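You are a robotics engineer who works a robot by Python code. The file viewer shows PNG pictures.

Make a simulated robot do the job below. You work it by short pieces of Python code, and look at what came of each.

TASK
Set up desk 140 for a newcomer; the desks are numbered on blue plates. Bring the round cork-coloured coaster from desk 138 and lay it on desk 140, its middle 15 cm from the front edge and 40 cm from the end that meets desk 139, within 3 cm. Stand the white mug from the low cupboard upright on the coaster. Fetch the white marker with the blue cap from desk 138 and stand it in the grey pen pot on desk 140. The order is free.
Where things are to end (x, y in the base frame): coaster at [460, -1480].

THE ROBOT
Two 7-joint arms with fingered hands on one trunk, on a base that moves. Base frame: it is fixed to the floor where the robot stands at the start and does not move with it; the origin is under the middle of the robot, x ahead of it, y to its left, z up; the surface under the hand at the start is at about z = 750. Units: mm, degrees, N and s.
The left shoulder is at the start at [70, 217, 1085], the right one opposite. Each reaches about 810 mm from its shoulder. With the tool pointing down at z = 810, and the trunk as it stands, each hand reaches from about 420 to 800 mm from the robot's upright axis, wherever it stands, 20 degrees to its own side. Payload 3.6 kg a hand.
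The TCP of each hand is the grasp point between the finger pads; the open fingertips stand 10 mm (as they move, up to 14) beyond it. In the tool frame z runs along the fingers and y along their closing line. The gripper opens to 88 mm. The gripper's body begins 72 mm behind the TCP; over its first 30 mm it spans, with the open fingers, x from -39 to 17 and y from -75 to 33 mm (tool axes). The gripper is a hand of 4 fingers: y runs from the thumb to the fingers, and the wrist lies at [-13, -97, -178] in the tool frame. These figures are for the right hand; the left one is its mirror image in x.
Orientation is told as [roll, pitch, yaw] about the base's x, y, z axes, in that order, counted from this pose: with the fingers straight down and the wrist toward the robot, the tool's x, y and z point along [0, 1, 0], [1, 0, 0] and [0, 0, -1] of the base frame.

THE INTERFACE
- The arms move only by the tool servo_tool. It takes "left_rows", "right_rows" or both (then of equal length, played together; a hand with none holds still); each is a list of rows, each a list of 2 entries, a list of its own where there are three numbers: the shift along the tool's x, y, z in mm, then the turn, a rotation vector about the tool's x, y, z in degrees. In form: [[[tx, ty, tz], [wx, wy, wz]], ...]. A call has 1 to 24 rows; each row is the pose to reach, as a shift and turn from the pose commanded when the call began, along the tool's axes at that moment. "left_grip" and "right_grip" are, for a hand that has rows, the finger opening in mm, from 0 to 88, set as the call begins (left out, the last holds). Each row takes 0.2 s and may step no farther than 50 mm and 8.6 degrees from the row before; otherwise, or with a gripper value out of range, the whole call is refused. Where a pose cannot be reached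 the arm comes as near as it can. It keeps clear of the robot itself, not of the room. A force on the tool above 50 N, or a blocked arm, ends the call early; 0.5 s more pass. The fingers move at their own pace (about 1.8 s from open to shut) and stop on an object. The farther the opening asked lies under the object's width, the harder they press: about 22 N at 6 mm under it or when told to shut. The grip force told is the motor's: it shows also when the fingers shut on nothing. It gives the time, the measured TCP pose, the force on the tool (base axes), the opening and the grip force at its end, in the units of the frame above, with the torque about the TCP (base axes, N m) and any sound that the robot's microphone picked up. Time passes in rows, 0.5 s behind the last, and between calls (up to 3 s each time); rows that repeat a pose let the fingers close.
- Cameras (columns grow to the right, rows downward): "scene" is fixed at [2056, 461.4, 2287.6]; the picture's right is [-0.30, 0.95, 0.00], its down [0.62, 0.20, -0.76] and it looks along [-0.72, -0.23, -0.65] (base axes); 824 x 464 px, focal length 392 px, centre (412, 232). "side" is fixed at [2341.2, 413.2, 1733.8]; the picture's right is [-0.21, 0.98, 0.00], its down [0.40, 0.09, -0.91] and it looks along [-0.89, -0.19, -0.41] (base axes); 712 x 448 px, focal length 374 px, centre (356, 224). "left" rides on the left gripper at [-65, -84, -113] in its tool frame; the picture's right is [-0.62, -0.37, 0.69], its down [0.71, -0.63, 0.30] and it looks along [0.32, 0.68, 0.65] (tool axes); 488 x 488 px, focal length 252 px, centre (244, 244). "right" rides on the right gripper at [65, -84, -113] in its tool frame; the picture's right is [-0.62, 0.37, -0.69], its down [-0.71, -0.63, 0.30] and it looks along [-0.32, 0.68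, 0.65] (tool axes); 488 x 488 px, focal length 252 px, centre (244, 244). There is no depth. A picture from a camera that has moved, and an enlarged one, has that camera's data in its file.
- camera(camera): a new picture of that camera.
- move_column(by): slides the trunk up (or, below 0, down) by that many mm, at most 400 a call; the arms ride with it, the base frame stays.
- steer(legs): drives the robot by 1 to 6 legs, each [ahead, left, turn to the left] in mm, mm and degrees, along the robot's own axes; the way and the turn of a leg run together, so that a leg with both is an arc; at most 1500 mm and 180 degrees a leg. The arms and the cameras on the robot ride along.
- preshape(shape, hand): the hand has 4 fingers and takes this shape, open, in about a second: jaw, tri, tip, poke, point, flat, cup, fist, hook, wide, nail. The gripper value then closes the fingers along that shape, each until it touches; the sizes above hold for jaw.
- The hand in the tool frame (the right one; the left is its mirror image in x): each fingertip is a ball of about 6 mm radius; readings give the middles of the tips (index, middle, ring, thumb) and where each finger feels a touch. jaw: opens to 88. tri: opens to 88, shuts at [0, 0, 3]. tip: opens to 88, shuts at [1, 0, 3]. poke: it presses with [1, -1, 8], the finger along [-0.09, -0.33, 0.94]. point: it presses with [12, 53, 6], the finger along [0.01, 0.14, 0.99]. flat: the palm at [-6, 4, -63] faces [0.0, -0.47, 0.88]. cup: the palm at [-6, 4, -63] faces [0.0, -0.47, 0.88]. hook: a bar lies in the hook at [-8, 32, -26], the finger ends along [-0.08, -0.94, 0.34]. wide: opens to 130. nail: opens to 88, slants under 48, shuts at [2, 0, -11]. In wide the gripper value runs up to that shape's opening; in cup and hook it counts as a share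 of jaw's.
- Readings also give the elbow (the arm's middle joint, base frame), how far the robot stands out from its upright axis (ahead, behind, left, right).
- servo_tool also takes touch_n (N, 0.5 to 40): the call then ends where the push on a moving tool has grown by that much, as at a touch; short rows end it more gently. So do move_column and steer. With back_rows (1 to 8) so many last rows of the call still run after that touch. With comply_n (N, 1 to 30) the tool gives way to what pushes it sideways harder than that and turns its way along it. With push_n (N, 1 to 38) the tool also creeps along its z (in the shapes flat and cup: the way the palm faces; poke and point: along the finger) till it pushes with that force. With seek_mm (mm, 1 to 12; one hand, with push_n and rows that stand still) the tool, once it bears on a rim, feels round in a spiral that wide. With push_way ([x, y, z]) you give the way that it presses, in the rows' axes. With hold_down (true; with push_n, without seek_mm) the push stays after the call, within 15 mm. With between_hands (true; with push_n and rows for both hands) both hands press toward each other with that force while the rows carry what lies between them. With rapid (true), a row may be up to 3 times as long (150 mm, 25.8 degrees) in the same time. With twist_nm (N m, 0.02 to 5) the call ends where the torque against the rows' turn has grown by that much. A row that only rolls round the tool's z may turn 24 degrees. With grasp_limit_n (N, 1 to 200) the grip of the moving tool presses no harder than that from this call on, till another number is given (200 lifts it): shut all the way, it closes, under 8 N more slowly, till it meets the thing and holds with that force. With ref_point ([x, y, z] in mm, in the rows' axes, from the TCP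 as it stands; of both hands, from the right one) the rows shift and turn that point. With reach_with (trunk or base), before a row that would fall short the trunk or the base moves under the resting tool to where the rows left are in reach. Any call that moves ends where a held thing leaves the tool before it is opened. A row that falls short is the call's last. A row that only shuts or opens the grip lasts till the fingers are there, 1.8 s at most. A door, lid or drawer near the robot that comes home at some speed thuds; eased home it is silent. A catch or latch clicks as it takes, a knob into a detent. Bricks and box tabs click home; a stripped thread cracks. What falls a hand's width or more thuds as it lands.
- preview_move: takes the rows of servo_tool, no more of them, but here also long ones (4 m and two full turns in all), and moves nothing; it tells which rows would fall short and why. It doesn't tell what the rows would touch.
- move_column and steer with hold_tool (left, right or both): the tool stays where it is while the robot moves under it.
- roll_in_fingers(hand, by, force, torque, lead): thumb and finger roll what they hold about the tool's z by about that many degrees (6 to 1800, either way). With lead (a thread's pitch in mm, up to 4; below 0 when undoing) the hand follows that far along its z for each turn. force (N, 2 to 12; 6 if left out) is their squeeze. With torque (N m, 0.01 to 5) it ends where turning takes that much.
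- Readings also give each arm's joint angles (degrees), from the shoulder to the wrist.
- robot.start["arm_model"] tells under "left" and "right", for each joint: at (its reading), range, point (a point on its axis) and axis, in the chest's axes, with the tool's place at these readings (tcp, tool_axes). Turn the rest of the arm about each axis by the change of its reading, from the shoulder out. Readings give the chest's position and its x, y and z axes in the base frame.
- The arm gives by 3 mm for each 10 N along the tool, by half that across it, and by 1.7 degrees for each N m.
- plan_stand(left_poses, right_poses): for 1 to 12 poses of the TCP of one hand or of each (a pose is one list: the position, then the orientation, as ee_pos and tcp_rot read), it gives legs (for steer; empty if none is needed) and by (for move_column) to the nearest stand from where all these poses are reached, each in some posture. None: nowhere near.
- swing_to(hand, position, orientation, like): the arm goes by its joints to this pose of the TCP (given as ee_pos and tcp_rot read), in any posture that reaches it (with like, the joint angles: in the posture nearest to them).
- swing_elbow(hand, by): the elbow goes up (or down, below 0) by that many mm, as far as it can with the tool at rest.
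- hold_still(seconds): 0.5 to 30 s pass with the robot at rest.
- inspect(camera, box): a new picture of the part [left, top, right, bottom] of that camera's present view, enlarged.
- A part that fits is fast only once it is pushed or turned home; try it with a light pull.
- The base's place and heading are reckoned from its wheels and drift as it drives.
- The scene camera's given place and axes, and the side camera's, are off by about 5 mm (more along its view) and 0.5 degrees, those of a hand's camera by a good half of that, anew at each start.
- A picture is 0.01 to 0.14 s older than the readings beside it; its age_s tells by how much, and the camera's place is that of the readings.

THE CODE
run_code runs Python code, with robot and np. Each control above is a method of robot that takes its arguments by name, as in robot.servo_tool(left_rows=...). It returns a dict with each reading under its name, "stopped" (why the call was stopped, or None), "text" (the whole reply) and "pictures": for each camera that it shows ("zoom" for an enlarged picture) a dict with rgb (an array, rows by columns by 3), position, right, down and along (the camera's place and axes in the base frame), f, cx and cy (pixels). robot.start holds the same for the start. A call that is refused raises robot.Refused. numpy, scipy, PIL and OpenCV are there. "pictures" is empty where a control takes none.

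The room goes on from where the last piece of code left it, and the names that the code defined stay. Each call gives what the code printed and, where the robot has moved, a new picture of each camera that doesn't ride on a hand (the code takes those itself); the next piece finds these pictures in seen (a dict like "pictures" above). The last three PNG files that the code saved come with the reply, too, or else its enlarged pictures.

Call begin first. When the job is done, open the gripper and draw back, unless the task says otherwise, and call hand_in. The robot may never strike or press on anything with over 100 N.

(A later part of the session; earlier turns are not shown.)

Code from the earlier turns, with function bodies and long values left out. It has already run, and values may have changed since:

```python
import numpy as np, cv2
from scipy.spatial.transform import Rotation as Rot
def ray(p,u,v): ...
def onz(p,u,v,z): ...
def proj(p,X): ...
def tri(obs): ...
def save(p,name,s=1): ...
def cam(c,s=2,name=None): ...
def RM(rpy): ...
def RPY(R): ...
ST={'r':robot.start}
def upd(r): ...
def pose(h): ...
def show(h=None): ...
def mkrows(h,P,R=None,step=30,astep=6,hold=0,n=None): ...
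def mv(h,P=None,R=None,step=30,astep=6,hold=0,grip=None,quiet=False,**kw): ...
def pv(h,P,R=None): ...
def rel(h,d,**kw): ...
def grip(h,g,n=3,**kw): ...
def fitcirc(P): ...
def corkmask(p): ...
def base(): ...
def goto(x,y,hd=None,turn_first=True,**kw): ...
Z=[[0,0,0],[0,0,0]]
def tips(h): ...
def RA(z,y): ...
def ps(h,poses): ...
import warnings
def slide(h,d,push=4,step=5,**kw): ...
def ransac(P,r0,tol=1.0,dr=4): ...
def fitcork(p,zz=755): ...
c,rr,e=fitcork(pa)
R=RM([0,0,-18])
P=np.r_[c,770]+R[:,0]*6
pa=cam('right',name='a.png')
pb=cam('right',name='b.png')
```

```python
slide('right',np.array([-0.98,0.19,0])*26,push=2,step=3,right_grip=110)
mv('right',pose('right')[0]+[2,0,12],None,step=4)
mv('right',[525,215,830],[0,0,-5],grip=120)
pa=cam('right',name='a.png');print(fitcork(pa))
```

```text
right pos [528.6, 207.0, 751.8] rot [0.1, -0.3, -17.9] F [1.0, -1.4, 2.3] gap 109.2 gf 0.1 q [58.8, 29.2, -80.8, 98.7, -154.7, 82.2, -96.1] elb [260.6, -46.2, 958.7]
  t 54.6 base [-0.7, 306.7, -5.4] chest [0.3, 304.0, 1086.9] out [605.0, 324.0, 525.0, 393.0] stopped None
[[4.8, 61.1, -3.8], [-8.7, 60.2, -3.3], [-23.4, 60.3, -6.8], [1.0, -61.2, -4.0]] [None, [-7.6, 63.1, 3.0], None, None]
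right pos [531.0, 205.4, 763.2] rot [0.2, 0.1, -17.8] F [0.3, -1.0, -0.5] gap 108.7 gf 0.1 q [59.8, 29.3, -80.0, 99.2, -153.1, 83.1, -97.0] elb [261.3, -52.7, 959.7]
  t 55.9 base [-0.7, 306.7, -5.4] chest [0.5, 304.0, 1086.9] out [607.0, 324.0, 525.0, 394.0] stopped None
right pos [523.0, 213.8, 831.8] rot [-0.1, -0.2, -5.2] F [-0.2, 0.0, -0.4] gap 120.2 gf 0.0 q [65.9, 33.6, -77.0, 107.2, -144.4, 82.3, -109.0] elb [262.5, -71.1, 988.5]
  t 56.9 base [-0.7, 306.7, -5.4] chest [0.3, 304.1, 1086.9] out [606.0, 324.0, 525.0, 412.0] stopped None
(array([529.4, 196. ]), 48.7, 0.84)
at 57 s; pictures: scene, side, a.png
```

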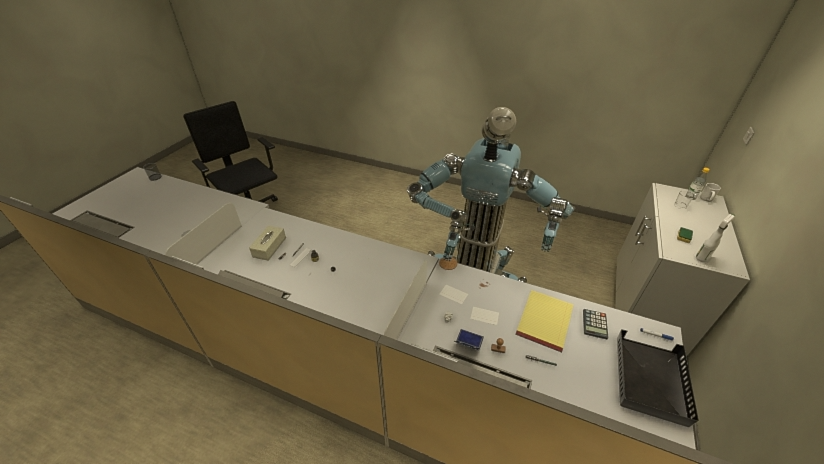

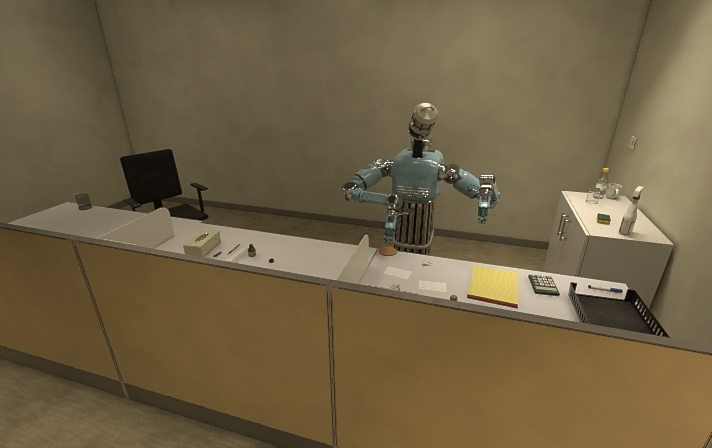

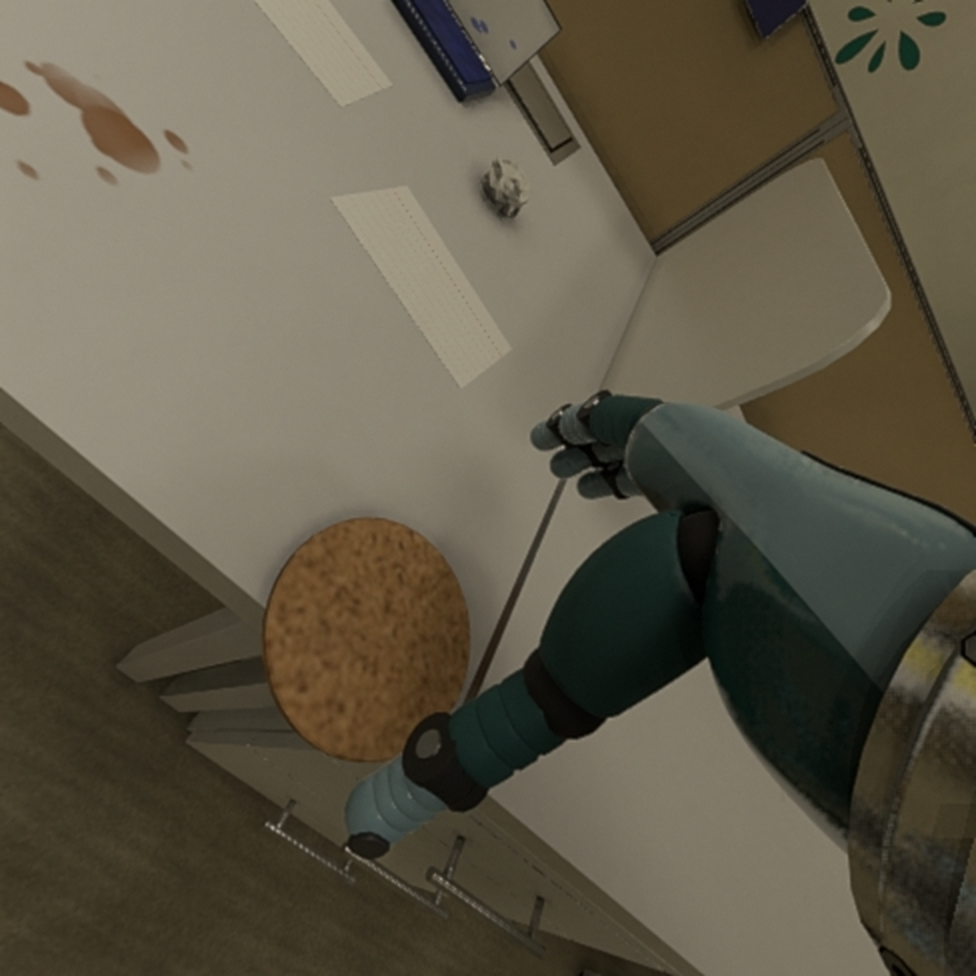

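```python
E=np.array([onz(pa,u/2,v/2,750) for u,v in [(0,388),(262,605),(510,810),(700,970)]]);print(E)
k=np.polyfit(E[:,1],E[:,0],1);print(k, np.degrees(np.arctan(k[0])))
c,rr,e=fitcork(pa);print('inside',(c[0]-np.polyval(k,c[1]))*0.995)
from scipy.optimize import least_squares
AM=robot.start['arm_model']
def fk(h,q):
    m=AM[h];Rr=np.eye(3);t=np.zeros(3);pts=[]
    for i in range(7):
        p=np.array(m['point'][i]);a=np.array(m['axis'][i]);a=a/np.linalg.norm(a)
        pts.append(Rr@p+t)
        Ri=Rot.from_rotvec(a*np.radians(q[i]-m['at'][i])).as_matrix()
        t=t+Rr@(p-Ri@p);Rr=Rr@Ri
    return Rr@np.array(m['tcp'])+t,Rr@np.array(m['tool_axes']).T,np.array(pts)
def chest(b=None,cz=None):
    r=ST['r']
    if b is None: return np.array(r['chest position'])+([0,0,0] if cz is None else [0,0,cz-r['chest position'][2]]),np.array(r['chest axes']).T
    return np.array([b[0],b[1],cz or r['chest position'][2]]),Rot.from_euler('z',b[2],degrees=True).as_matrix()
def fkw(h,q,b=None,cz=None):
    o,C=chest(b,cz);p,R,pts=fk(h,q);return o+C@p,C@R,o+pts@C.T
print(fkw('right',ST['r']['right_joint angles'])[0],ST['r']['right_ee_pos'],fkw('right',ST['r']['right_joint angles'])[2])
def ik(h,P,R,b=None,cz=None,q0=None,n=12,verbose=True):
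    R=np.array(R,float);R=RM(R) if R.ndim==1 else R
    lo,hi=np.array(AM[h]['range']).T;mid=(lo+hi)/2;half=(hi-lo)/2;rng=np.random.default_rng(1);out=[]
    def f(q):
        p,Rq,_=fkw(h,q,b,cz)
        return np.r_[(p-P),Rot.from_matrix(Rq@R.T).as_rotvec(degrees=True)*3,((q-mid)/half)**3*1.5]
    for i in range(n):
        s=np.clip(q0,lo+1,hi-1) if (q0 is not None and i==0) else rng.uniform(lo+5,hi-5)
        o=least_squares(f,s,bounds=(lo,hi),max_nfev=60)
        if np.linalg.norm(o.fun[:6])<3 and not any(np.abs(o.x-x).max()<12 for x in out): out.append(o.x)
    out.sort(key=lambda q:-np.min(half-np.abs(q-mid)))
    if verbose:
        for q in out[:4]:print('   q',np.round(q),'margin',round(np.min(half-np.abs(q-mid))),'elbow',np.round(fkw(h,q,b,cz)[2][3]))
        if not out:print('   none')
    return out
for s in [1,-1]:
  for b,cz in [((-100,400,-5.4),1085),((-150,400,-5.4),900)]:
    a=np.radians(-5.4);R=RA([np.cos(a),np.sin(a),0],[0,0,s]);print(s,b,cz);ik('right',np.array([490,200,752]),R,b,cz)
```

```text
[[520.8 345.8 750. ]
 [511.9 242.2 750. ]
 [499.   90.1 750. ]
 [481.9 -96.  750. ]]
[  0.1 490.6] 5.0276533451455565
inside 21.48946727057099
[523.4 214.6 833.1] [523.0, 213.8, 831.8] [[  55.9  148.9 1086.9]
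 [  49.4   81.3 1086.9]
 [ 108.    29.5 1058.7]
 [ 263.9  -69.4  992.3]
 [ 332.7   13.   991.6]
 [ 425.   211.3 1010.5]
 [ 458.2  208.2  966.8]]
1 (-100, 400, -5.4) 1085
   q [ 27.  20. -64.  53.  69.  77. -29.] margin 38 elbow [ 78.  96. 852.]
   q [ 16.  11. -35.  53.  40.  68. -22.] margin 34 elbow [ 47. 133. 828.]
   q [ 12.   1. -15.  53.  16.  64. -13.] margin 24 elbow [ 34. 171. 820.]
   q [  32.   21.  -74.   53. -103.  -81.  150.] margin 22 elbow [ 91.  88. 862.]
1 (-150, 400, -5.4) 900
   q [ 37.  34. -60.  86.  88.  60. -51.] margin 55 elbow [ 46.  29. 715.]
   q [ 41.  36. -65.  86. -88. -63. 129.] margin 43 elbow [ 53.  22. 727.]
   q [  29.   29.  -47.   86. -102.  -52.  130.] margin 42 elbow [ 28.  51. 688.]
   q [ 17.  12. -23.  86.  48.  36. -39.] margin 35 elbow [ -1. 121. 646.]
-1 (-100, 400, -5.4) 1085
   q [  46.   41.  -77.   98.    2.  -56. -101.] margin 46 elbow [101.  -0. 932.]
   q [  14.   22.  -34.   98.   -8.  -55. -136.] margin 36 elbow [ 26.  82. 835.]
   q [ 100.   21. -147.   98. -164.   50.  133.] margin 0 elbow [ 205.   69. 1109.]
   q [  2. -13.  -5.  98. 164.  48.   4.] margin 0 elbow [ -8. 237. 816.]
-1 (-150, 400, -5.4) 900
   q [  79.   44.  -85.  103.   32.  -65. -109.] margin 41 elbow [ 99. -13. 859.]
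   q [  42.   27.  -40.  103.   13.  -77. -138.] margin 34 elbow [ 75.  49. 725.]
   q [  88.   44.  -96.  103. -144.   62.   76.] margin 20 elbow [103. -13. 890.]
   q [ -63.  146.   49.  103. -136.   48.   96.] margin 1 elbow [111.  21. 992.]
at 57 s; pictures: none, as the robot has not moved
```

```python
R=RM([0,0,-5.4]);P=np.r_[c,770]+R[:,0]*6
mv('right',P+[0,0,15],R,hold=1,grip=114)
mv('right',P,R,hold=1)
r=mv('right',P-[0,0,22],R,step=3,touch_n=3);tips('right')
# index tip pad currently at y=+57 from the TCP; rim at +49.5
t=np.array(ST['r']['right_fingertips']);p0,Rc=pose('right');cl=Rc.T@(np.r_[c,753]-p0);print('coaster in tool',cl)
gapd=min(t[i,1]-cl[1]-np.sqrt(54.3**2-(t[i,0]-cl[0])**2) for i in range(3));print('free',gapd)
slide('right',-R[:,1]*(gapd+6),push=2,step=2)
mv('right',pose('right')[0]+[3,0,12],None,step=4)
mv('right',[520,225,840],[0,0,-5],grip=120)
pa=cam('right',name='a.png');c,rr,e=fitcork(pa);print(c,rr,e,'inside',(c[0]-np.polyval(k,c[1]))*0.995)
```

```text
right pos [529.0, 202.9, 784.4] rot [-0.1, -0.1, -5.3] F [-0.1, 0.3, -0.7] gap 115.1 gf 0.0 q [62.5, 34.3, -79.9, 103.6, -148.2, 76.2, -108.3] elb [259.8, -71.8, 976.4]
  t 58.0 base [-0.7, 306.7, -5.4] chest [0.5, 304.1, 1086.9] out [611.0, 324.0, 525.0, 416.0] stopped None
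right pos [530.8, 203.9, 770.0] rot [0.1, 0.3, -5.3] F [0.3, 0.4, 0.2] gap 113.5 gf 0.1 q [61.6, 33.9, -80.7, 101.9, -149.0, 74.4, -108.0] elb [256.6, -71.7, 971.7]
  t 58.8 base [-0.7, 306.7, -5.4] chest [0.3, 304.1, 1086.9] out [612.0, 324.0, 525.0, 414.0] stopped None
right pos [530.3, 201.9, 751.3] rot [-0.2, -0.2, -5.2] F [-0.2, -0.4, 0.4] gap 113.6 gf 0.1 q [60.1, 33.6, -82.1, 100.3, -151.3, 72.1, -107.0] elb [253.8, -67.8, 965.9]
  t 61.0 base [-0.7, 306.7, -5.4] chest [0.3, 304.1, 1086.9] out [612.0, 324.0, 525.0, 412.0] stopped stopped in row 8 (right hand): the force on the tool changed by as much as was asked; the commanded pose now lies on the row's line, as far along as the tool got
[[4.2, 62.5, -4.8], [-8.8, 62.9, -4.9], [-22.8, 63.6, -8.5], [0.2, -62.3, -6.8]] None
coaster in tool [-5.9 -0.3 -1.7]
free 9.024082792110157
right pos [516.0, 203.4, 751.2] rot [-0.1, -0.4, -5.2] F [0.9, -0.3, 2.4] gap 113.9 gf 0.1 q [59.4, 34.9, -82.7, 103.7, -152.7, 73.3, -105.2] elb [249.3, -70.1, 965.6]
  t 63.4 base [-0.7, 306.7, -5.4] chest [0.3, 304.1, 1087.0] out [598.0, 324.0, 525.0, 417.0] stopped None
[[4.2, 62.5, -4.8], [-9.1, 64.1, -5.3], [-22.8, 63.6, -8.5], [0.2, -62.3, -6.8]] [None, [-8.4, 66.6, 0.8], None, None]
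right pos [518.2, 204.4, 761.4] rot [0.0, 0.0, -5.4] F [0.4, -1.1, -0.4] gap 114.2 gf 0.0 q [60.5, 34.9, -81.9, 103.9, -150.9, 74.4, -106.1] elb [251.0, -71.6, 970.7]
  t 64.6 base [-0.7, 306.7, -5.4] chest [0.6, 304.0, 1086.9] out [601.0, 324.0, 525.0, 417.0] stopped None
right pos [518.9, 226.0, 840.6] rot [0.0, 0.0, -5.4] F [-1.1, -0.8, -0.5] gap 120.8 gf 0.0 q [67.5, 32.1, -77.6, 107.5, -143.3, 84.0, -107.6] elb [269.5, -62.3, 996.3]
  t 65.6 base [-0.7, 306.7, -5.4] chest [0.5, 304.4, 1086.9] out [601.0, 324.0, 526.0, 405.0] stopped None
[519.5 195.9] 48.5 0.62 inside 11.620842337722971
at 66 s; pictures: scene, side, a.png
```

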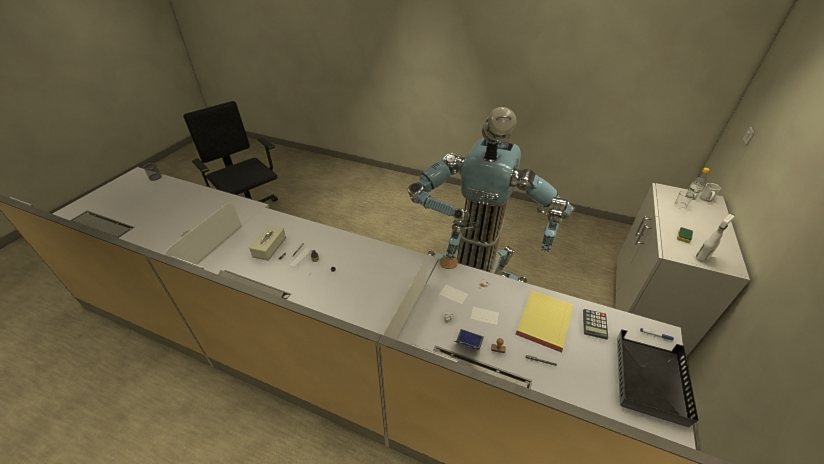

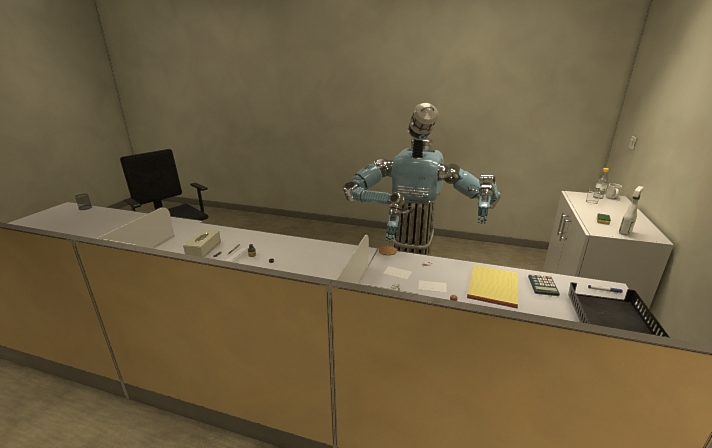

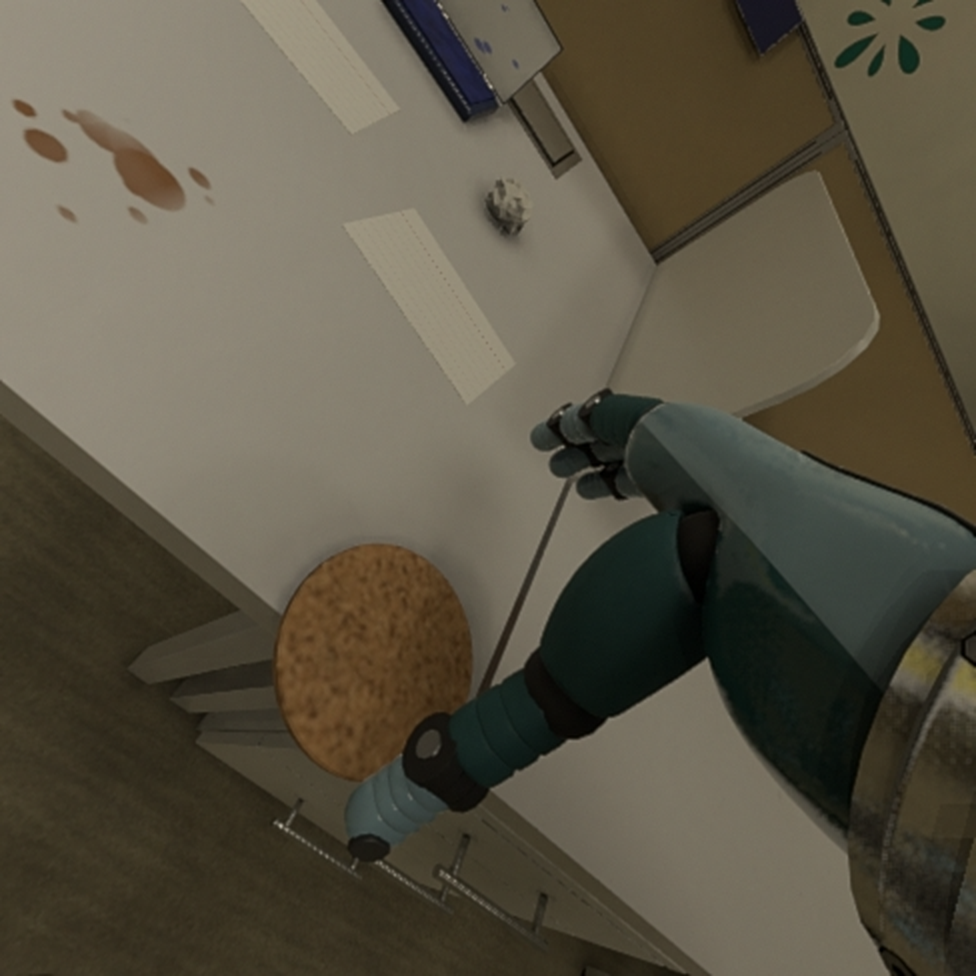

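```python
CO=c.copy()
mv('right',[500,225,900],None)
upd(robot.preshape(shape='jaw',hand='right'))
goto(-350,430)
grip('right',40,n=2,grasp_limit_n=200)
a=np.radians(-5.2);RP=RA([np.cos(a),np.sin(a),0],[0,0,-1])
def swing(h,P,R,like=None):
    R=np.array(R,float);o=list(map(float,RPY(R) if R.ndim==2 else R))
    kw={} if like is None else {'like':list(map(float,like))}
    r=upd(robot.swing_to(hand=h,position=list(map(float,P)),orientation=o,**kw));show(h);return r
swing('right',[200,230,820],RP,like=[46,41,-77,98,2,-56,-101])
print(pose('right')[1].round(3).tolist())
pa=cam('right',name='a.png')
z=robot.inspect(camera='scene',box=[420,90,600,290])['pictures']['zoom'];save(z,'z.png')
```

```text
right pos [501.2, 224.4, 900.2] rot [0.0, -0.1, -5.4] F [-0.8, 0.1, 0.1] gap 120.8 gf 0.1 q [72.2, 33.6, -73.6, 113.5, -137.2, 91.2, -107.6] elb [274.1, -70.8, 1015.3]
  t 66.6 base [-0.7, 306.7, -5.4] chest [0.2, 304.1, 1086.9] out [583.0, 324.0, 525.0, 414.0] stopped None
left pos [98.2, 783.4, 958.5] rot [0.0, 0.0, -5.9] F [0.7, 0.1, -0.4] gap 87.7 gf 0.1 q [-14.9, 55.1, 42.5, 128.9, 64.9, -92.1, 12.4] elb [-248.8, 876.5, 942.5]
right pos [152.4, 342.5, 898.5] rot [0.0, 0.1, -5.7] F [-0.3, 0.2, 0.8] gap 83.2 gf 0.1 q [72.2, 33.6, -73.6, 113.4, -137.1, 91.1, -107.7] elb [-77.8, 48.5, 1015.8]
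  t 73.3 base [-349.4, 426.6, -5.9] chest [-347.9, 427.2, 1086.4] out [569.0, 320.0, 525.0, 415.0] stopped None
right pos [152.6, 342.7, 898.5] rot [0.0, 0.1, -5.7] F [0.6, -0.6, -0.5] gap 39.2 gf 0.1 q [72.2, 33.6, -73.6, 113.4, -137.1, 91.1, -107.7] elb [-77.8, 48.5, 1015.8]
  t 74.8 base [-349.4, 426.5, -5.9] chest [-347.7, 427.4, 1086.4] out [561.0, 320.0, 525.0, 415.0] stopped None
right pos [199.5, 230.0, 819.9] rot [-125.1, 89.8, 49.7] F [-0.1, -0.1, 0.7] gap 39.5 gf 0.1 q [44.8, 48.7, -71.5, 116.0, 6.3, -66.5, -104.8] elb [-169.4, -0.8, 949.4]
  t 78.8 base [-349.4, 426.5, -5.9] chest [-347.6, 427.5, 1086.2] out [577.0, 320.0, 526.0, 477.0] stopped None
[[-0.091, 0.002, 0.996], [-0.996, 0.003, -0.091], [-0.003, -1.0, 0.002]]
at 79 s; pictures: scene, side, a.png, z.png
```

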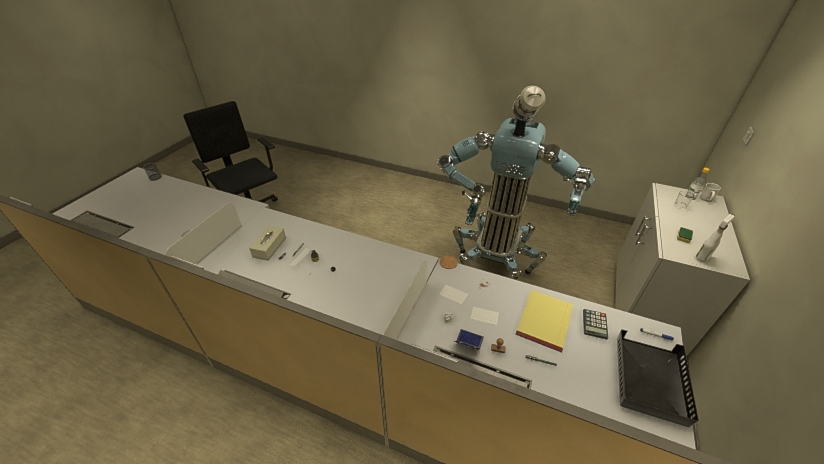

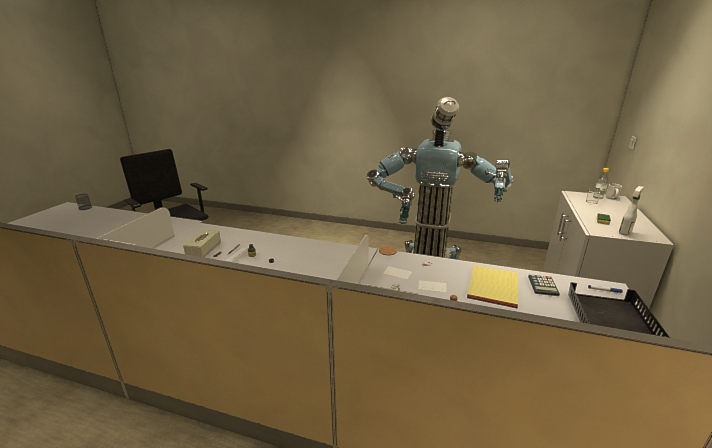

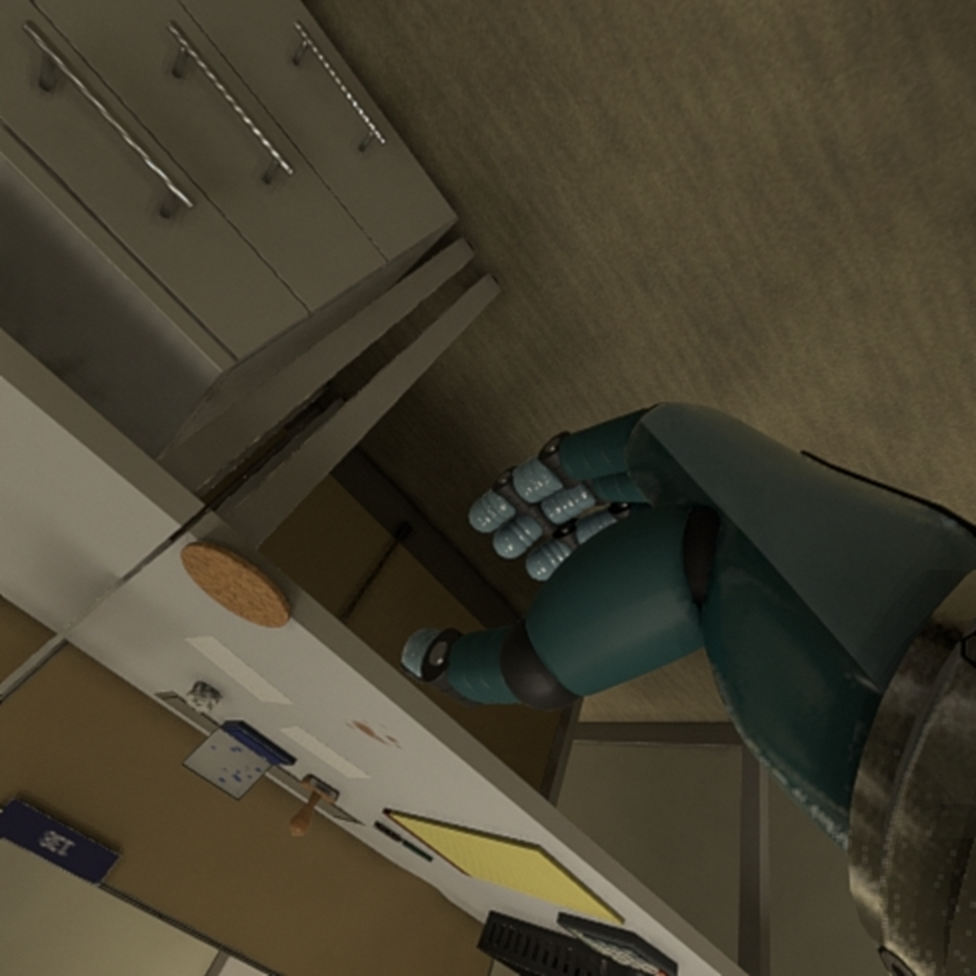

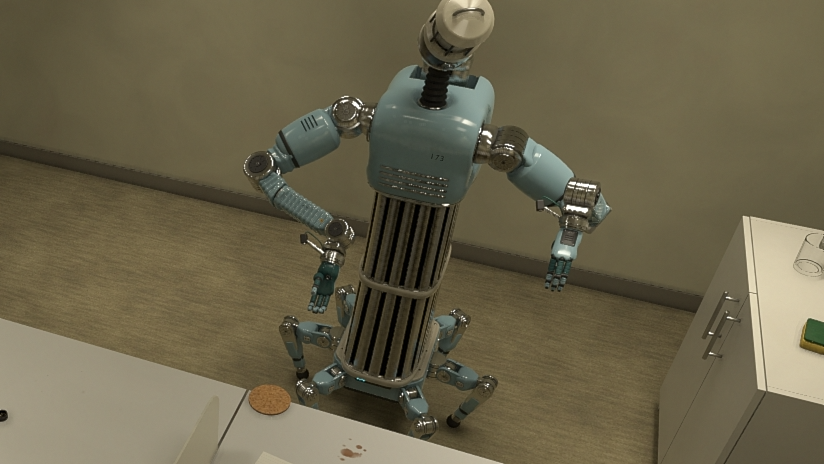

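```python
goto(-150,410)
mv('right',[410,206,775],RP)
pa=cam('right',name='a.png');c1=fitcork(pa);print(c1)
mv('right',[445,203,754],RP,step=15,hold=1)
pb=cam('right',name='b.png');c2=fitcork(pb);print(c2)
```

```text
left pos [300.5, 766.1, 957.3] rot [0.1, 0.0, -5.8] F [0.2, 0.1, 0.7] gap 87.7 gf 0.0 q [-14.9, 55.1, 42.5, 128.9, 64.9, -92.1, 12.4] elb [-49.1, 857.1, 940.0]
right pos [401.6, 213.5, 819.7] rot [5.2, 89.9, -179.9] F [-0.1, -0.3, 0.4] gap 39.5 gf 0.1 q [45.0, 48.7, -71.5, 116.1, 6.8, -66.8, -105.2] elb [34.3, -18.7, 949.5]
  t 82.7 base [-144.2, 405.2, -5.7] chest [-145.9, 409.8, 1086.3] out [576.0, 327.0, 526.0, 476.0] stopped None
right pos [411.4, 205.4, 773.6] rot [-8.4, 89.9, 166.6] F [-0.3, 0.9, -0.2] gap 39.5 gf 0.0 q [42.1, 46.7, -73.4, 108.7, 1.8, -60.5, -102.6] elb [28.7, -7.3, 934.7]
  t 83.5 base [-144.1, 405.2, -5.7] chest [-145.4, 409.3, 1086.3] out [586.0, 327.0, 525.0, 471.0] stopped None
(array([510.8, 195.6]), 47.5, 0.72)
right pos [444.2, 204.6, 755.0] rot [-3.7, 89.7, 171.3] F [0.1, 0.1, 0.3] gap 39.5 gf 0.0 q [43.6, 41.5, -73.6, 98.5, 2.4, -55.7, -104.0] elb [49.3, 7.1, 927.8]
  t 84.5 base [-144.1, 405.2, -5.7] chest [-145.8, 409.4, 1086.0] out [620.0, 327.0, 526.0, 452.0] stopped None
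(array([508.7, 194.4]), 47.5, 0.56)
at 85 s; pictures: scene, side, a.png, b.png
```

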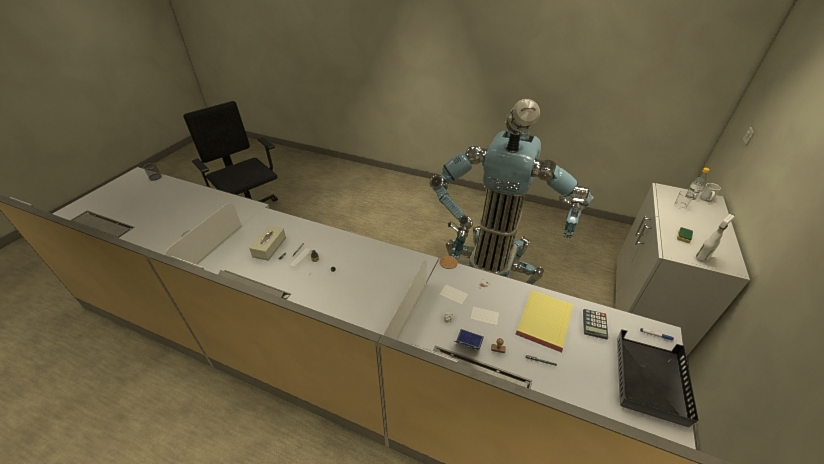

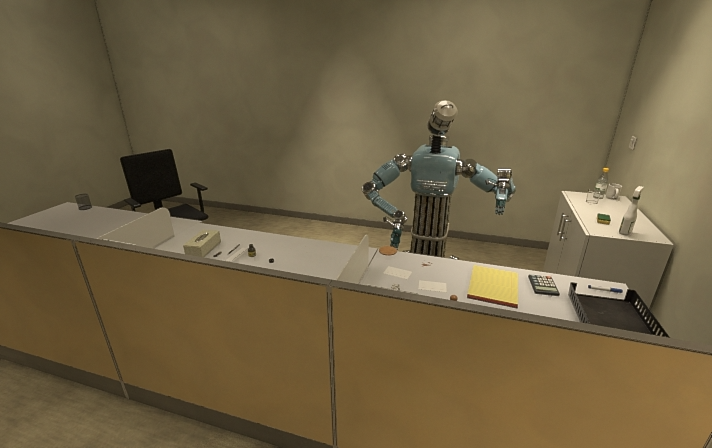

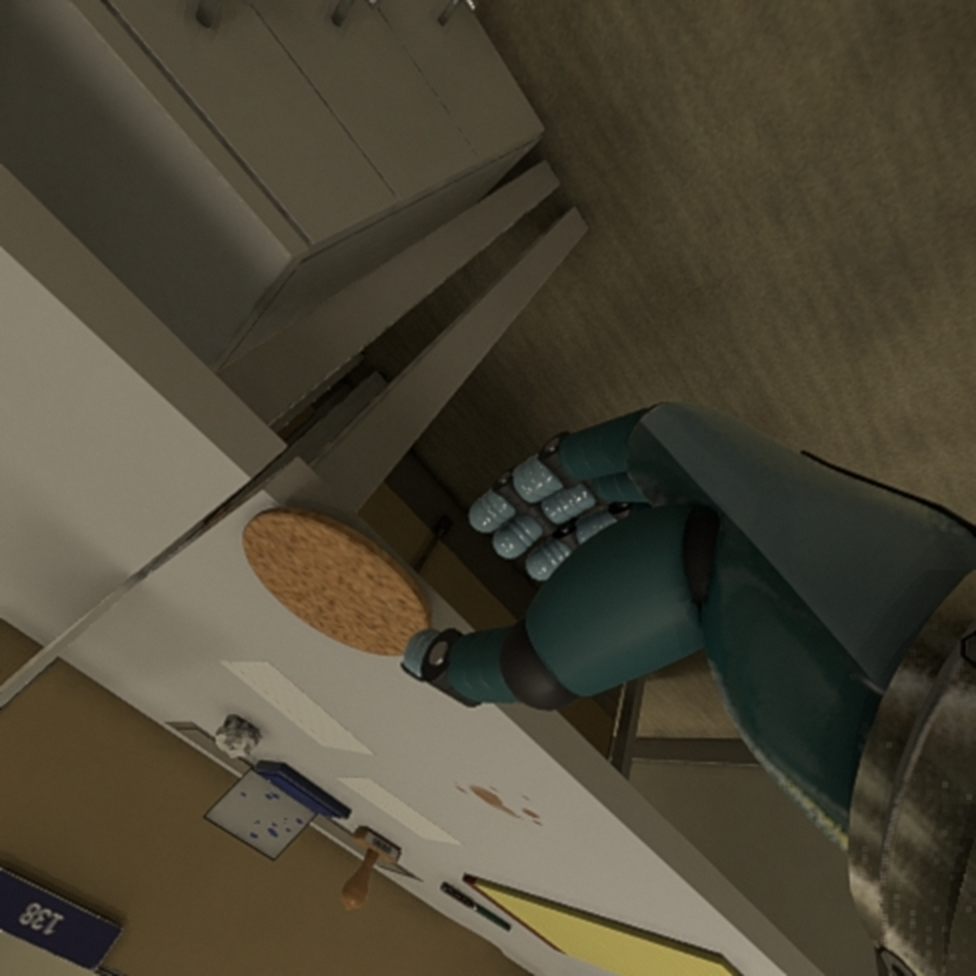

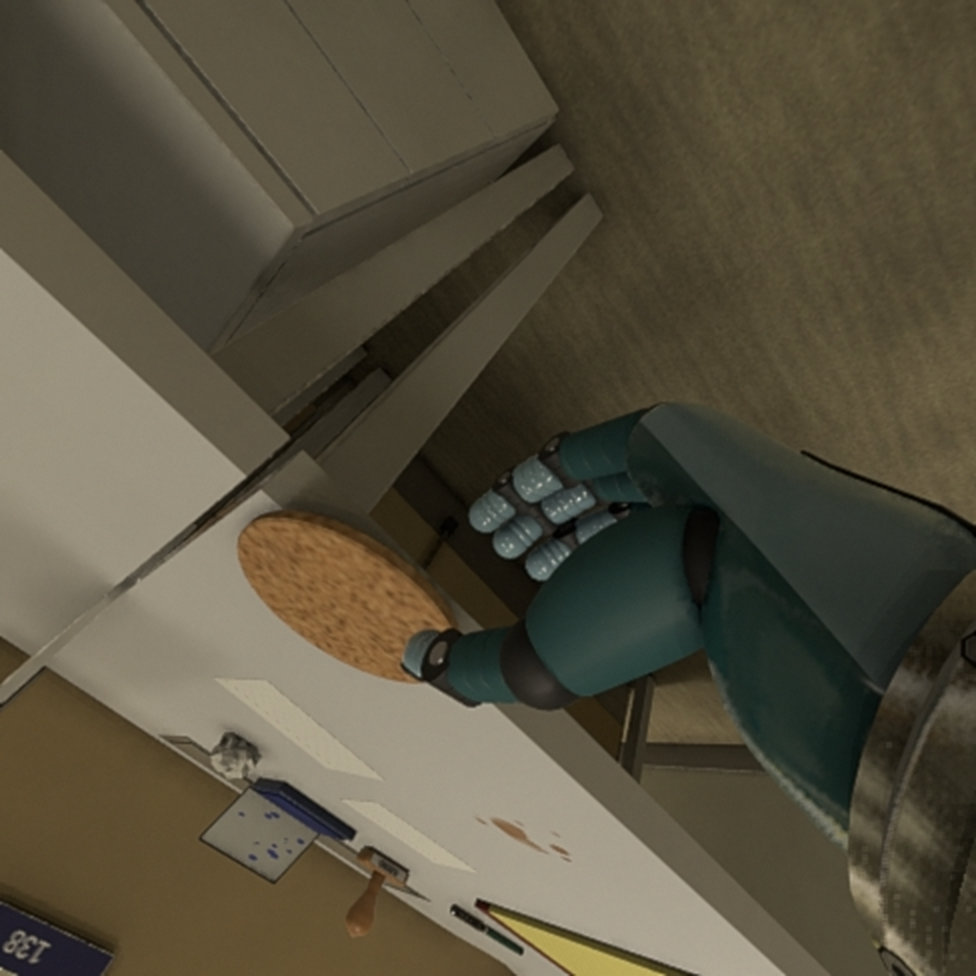

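```python
mv('right',[448,197,752.5],RP,step=8,hold=2,grip=30);tips('right')
r=mv('right',np.array([448,197,752.5])+RP[:,2]*58,RP,step=3,touch_n=2.5);tips('right')
pa=cam('right',name='a.png');print(fitcork(pa))
```

```text
right pos [446.7, 197.0, 753.6] rot [-145.5, 89.6, 29.1] F [-0.7, -1.0, 0.1] gap 31.5 gf 0.1 q [43.5, 42.0, -73.3, 97.7, 1.9, -54.4, -103.5] elb [44.1, 9.3, 930.0]
  t 85.6 base [-144.1, 405.2, -5.7] chest [-146.0, 409.4, 1086.0] out [624.0, 327.0, 526.0, 455.0] stopped None
[[5.3, 21.1, 2.8], [-8.9, 20.9, 2.7], [-23.2, 22.4, 0.3], [0.1, -21.1, 1.8]] None
right pos [490.8, 190.2, 752.5] rot [5.2, 89.8, 179.9] F [-1.1, 0.5, 0.4] gap 30.5 gf 0.0 q [47.7, 36.4, -73.1, 86.3, 6.6, -49.7, -108.1] elb [70.4, 25.1, 930.8]
  t 89.6 base [-144.1, 405.2, -5.7] chest [-146.2, 408.5, 1084.9] out [669.0, 327.0, 526.0, 433.0] stopped stopped in row 18 (right hand): the force on the tool changed by as much as was asked; the commanded pose now lies on the row's line, as far along as the tool got
[[5.0, 20.0, 3.9], [-8.9, 20.9, 2.7], [-23.2, 22.4, 0.3], [0.2, -21.4, 1.8]] [[9.4, 21.6, 9.6], None, None, None]
(array([512.3, 194.5]), 46.7, 0.51)
at 90 s; pictures: scene, side, a.png
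```

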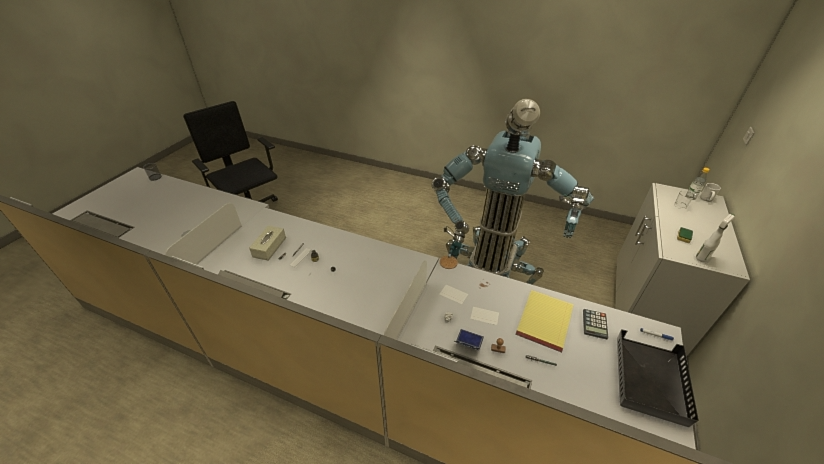

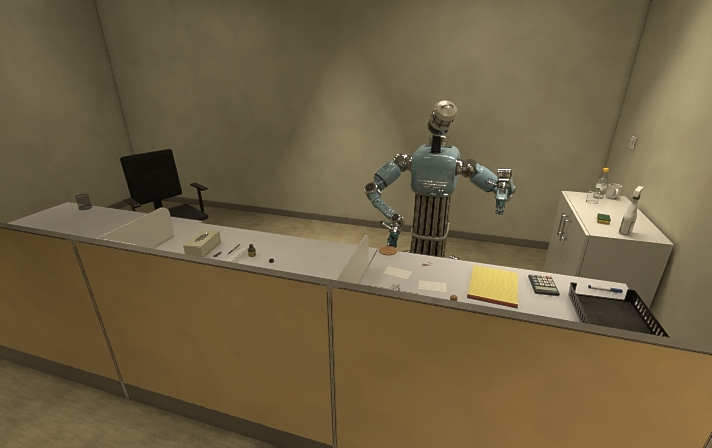

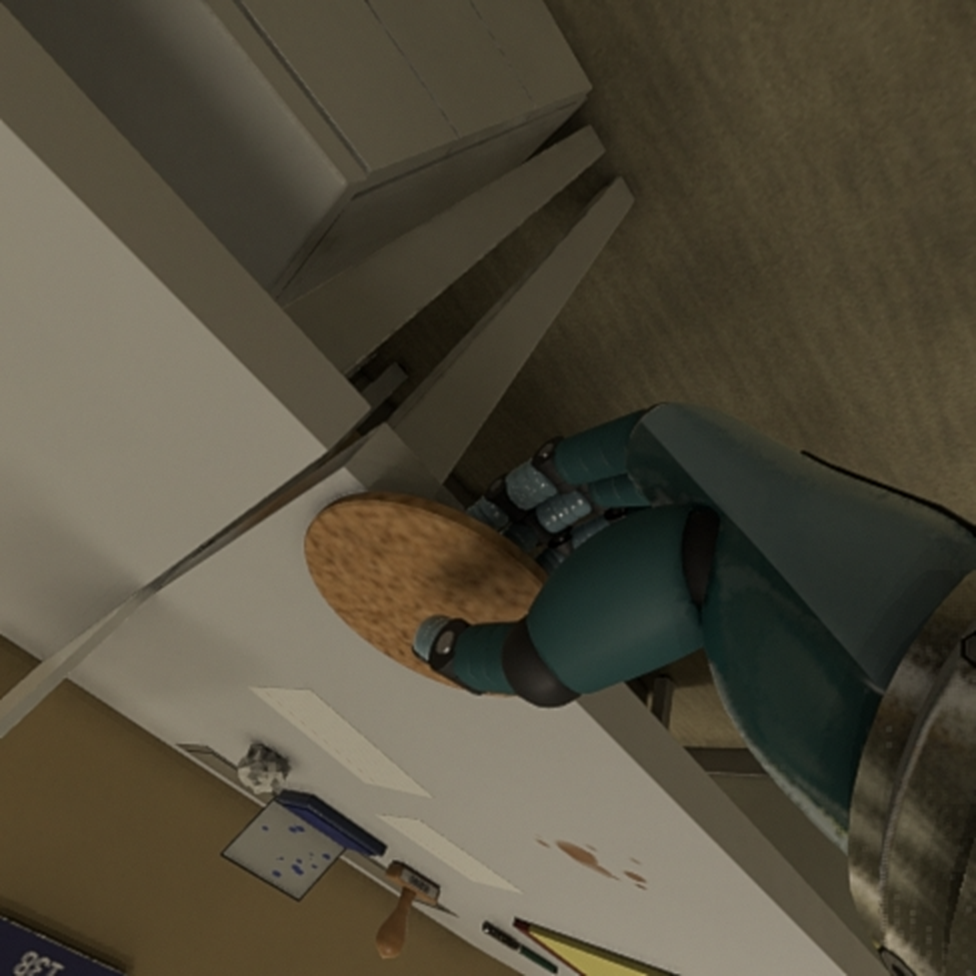

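```python
P=pose('right')[0]-RP[:,2]*11;P[2]=752.5
mv('right',P,RP,step=4,hold=2)
grip('right',14,n=3)
grip('right',0,n=6,grasp_limit_n=14);tips('right')
pa=cam('right',name='a.png')
rel('right',[0,0,20],step=4,hold=2);tips('right')
pb=cam('right',name='b.png')
z=robot.inspect(camera='side',box=[350,215,430,270])['pictures']['zoom'];save(z,'z.png')
```

```text
right pos [481.3, 191.7, 752.5] rot [20.9, 89.7, -164.5] F [0.1, -1.4, 0.4] gap 31.2 gf 0.1 q [46.7, 37.8, -73.1, 89.1, 5.6, -50.9, -107.1] elb [64.9, 23.7, 928.3]
  t 90.8 base [-144.1, 405.2, -5.7] chest [-145.9, 408.3, 1084.9] out [659.0, 327.0, 525.0, 439.0] stopped None
right pos [481.4, 191.8, 752.5] rot [143.5, 89.6, -41.8] F [-0.2, -1.3, 0.4] gap 15.4 gf 0.1 q [46.5, 37.7, -73.2, 89.0, 4.8, -50.8, -106.7] elb [63.0, 23.8, 928.0]
  t 92.9 base [-144.1, 405.2, -5.7] chest [-145.9, 408.3, 1084.9] out [659.0, 327.0, 525.0, 439.0] stopped None
right pos [481.2, 191.7, 752.6] rot [137.1, 89.5, -48.3] F [-0.5, -0.7, 0.8] gap 0.4 gf 13.6 q [46.5, 37.8, -73.2, 89.0, 4.7, -50.9, -106.7] elb [63.0, 23.8, 928.0]
  t 94.7 base [-144.1, 405.2, -5.7] chest [-146.0, 408.3, 1084.9] out [659.0, 327.0, 525.0, 439.0] stopped None
[[5.5, 4.7, 3.2], [-9.8, 4.3, 2.9], [-23.6, 2.4, 1.9], [-0.5, -9.6, 2.3]] [[4.3, 0.9, 3.8], [-8.9, -0.2, 3.7], [-23.5, -0.9, 0.1], [0.5, -5.6, 3.5]]
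right pos [482.4, 191.5, 772.3] rot [139.7, 89.7, -45.8] F [-0.3, -0.3, -0.3] gap 0.7 gf 14.1 q [47.9, 39.1, -72.5, 91.9, 7.3, -52.9, -108.3] elb [62.7, 16.3, 936.8]
  t 96.2 base [-144.1, 405.2, -5.7] chest [-145.9, 408.2, 1084.9] out [659.0, 327.0, 525.0, 445.0] stopped None
[[4.8, 5.7, 3.7], [-9.3, 3.7, 3.3], [-23.1, 1.0, -0.2], [0.9, -7.8, 2.9]] [[5.2, 1.9, 3.4], [-8.8, 0.2, 3.2], [-22.3, -2.9, -0.6], [-0.3, -5.2, 2.0]]
at 96 s; pictures: scene, side, a.png, b.png, z.png
```

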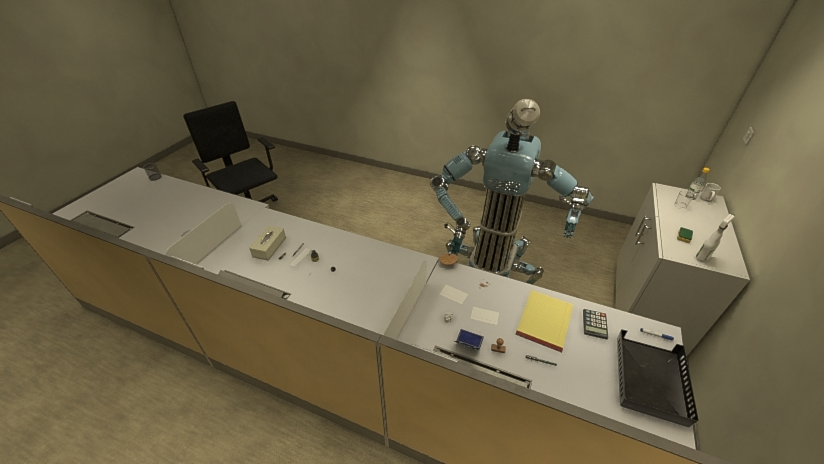

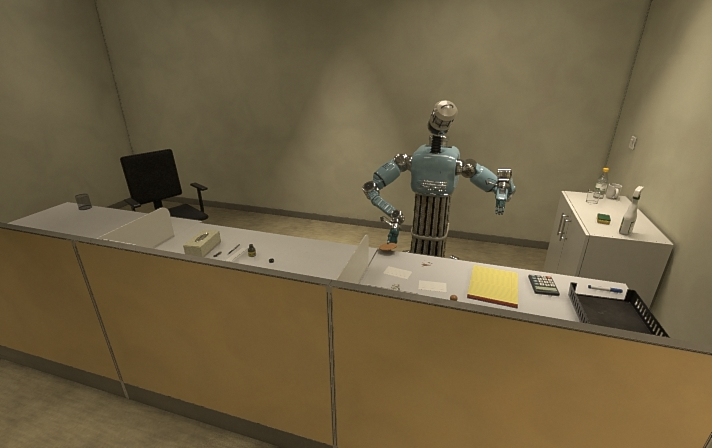

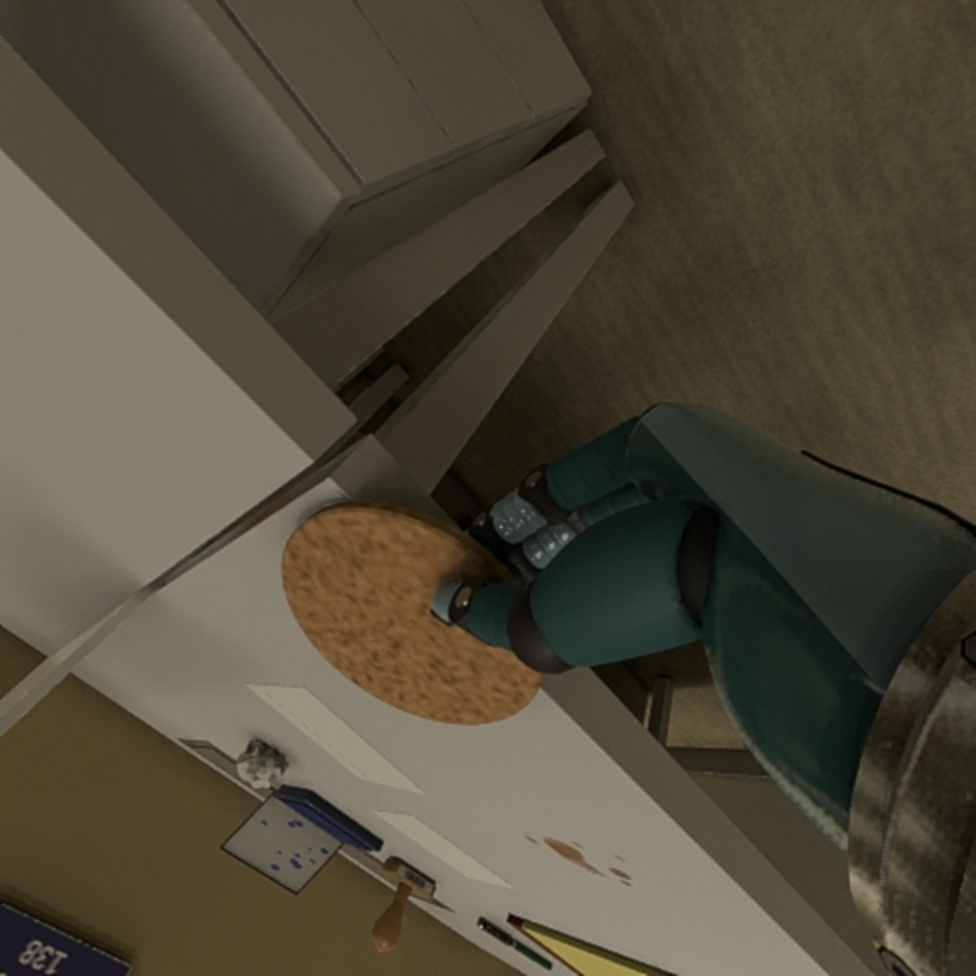

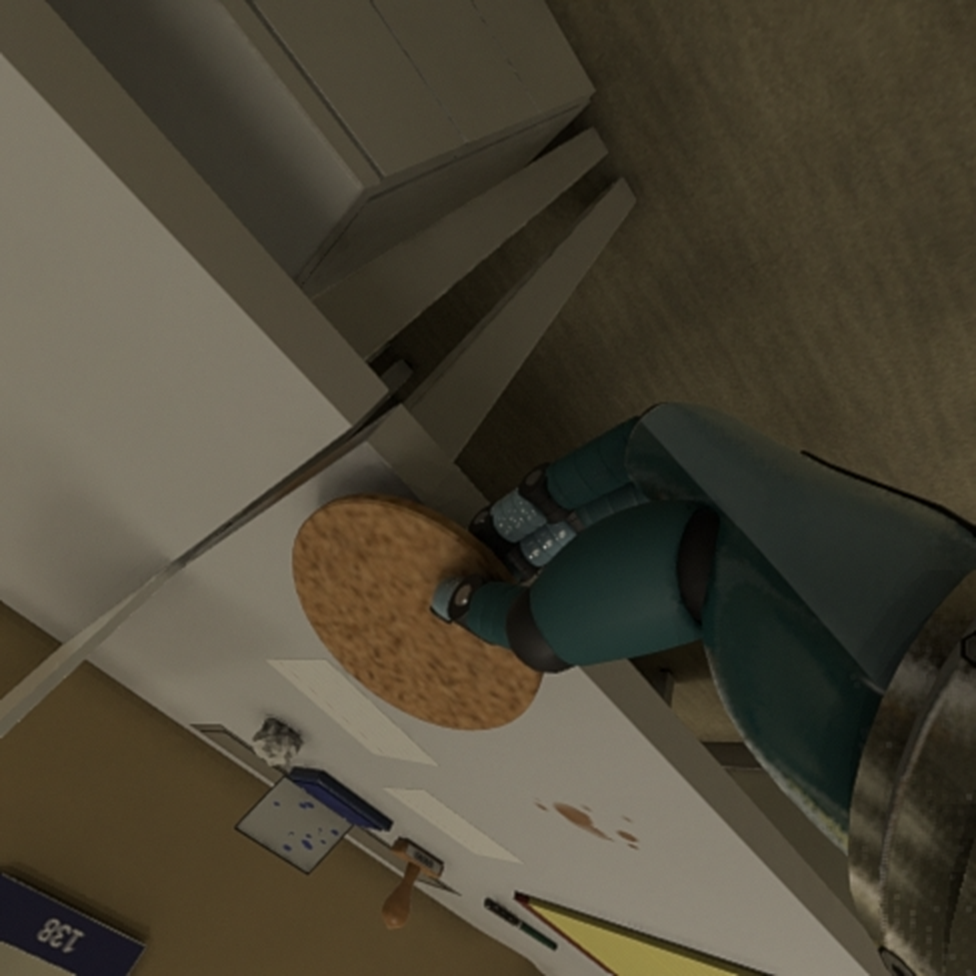

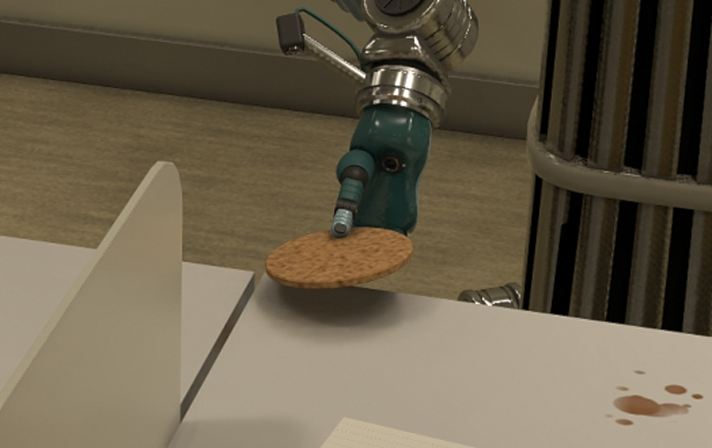

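```python
rel('right',[20,0,65],step=10,hold=1);tips('right')
zc=robot.inspect(camera='scene',box=[150,90,330,230])['pictures']['zoom'];save(zc,'z1.png')
zd=robot.inspect(camera='side',box=[100,140,240,240])['pictures']['zoom'];save(zd,'z2.png')
zb=robot.inspect(camera='scene',box=[420,200,580,300])['pictures']['zoom'];save(zb,'z3.png')
```

```text
right pos [502.3, 193.6, 838.4] rot [140.5, 89.6, -44.8] F [-0.3, -0.3, 0.5] gap 0.7 gf 13.5 q [54.5, 39.2, -70.2, 94.3, 16.1, -58.0, -114.7] elb [82.8, 15.3, 958.1]
  t 98.1 base [-144.1, 405.2, -5.7] chest [-145.8, 408.4, 1084.9] out [679.0, 327.0, 526.0, 446.0] stopped None
[[4.8, 5.7, 3.7], [-9.3, 3.7, 3.3], [-23.1, 2.4, -0.4], [0.9, -7.8, 2.9]] [[5.2, 1.8, 3.2], [-7.6, -0.3, 3.2], [-22.6, -3.2, -0.5], [-0.3, -5.4, 2.3]]
at 98 s; pictures: scene, side, z1.png, z2.png, z3.png
```

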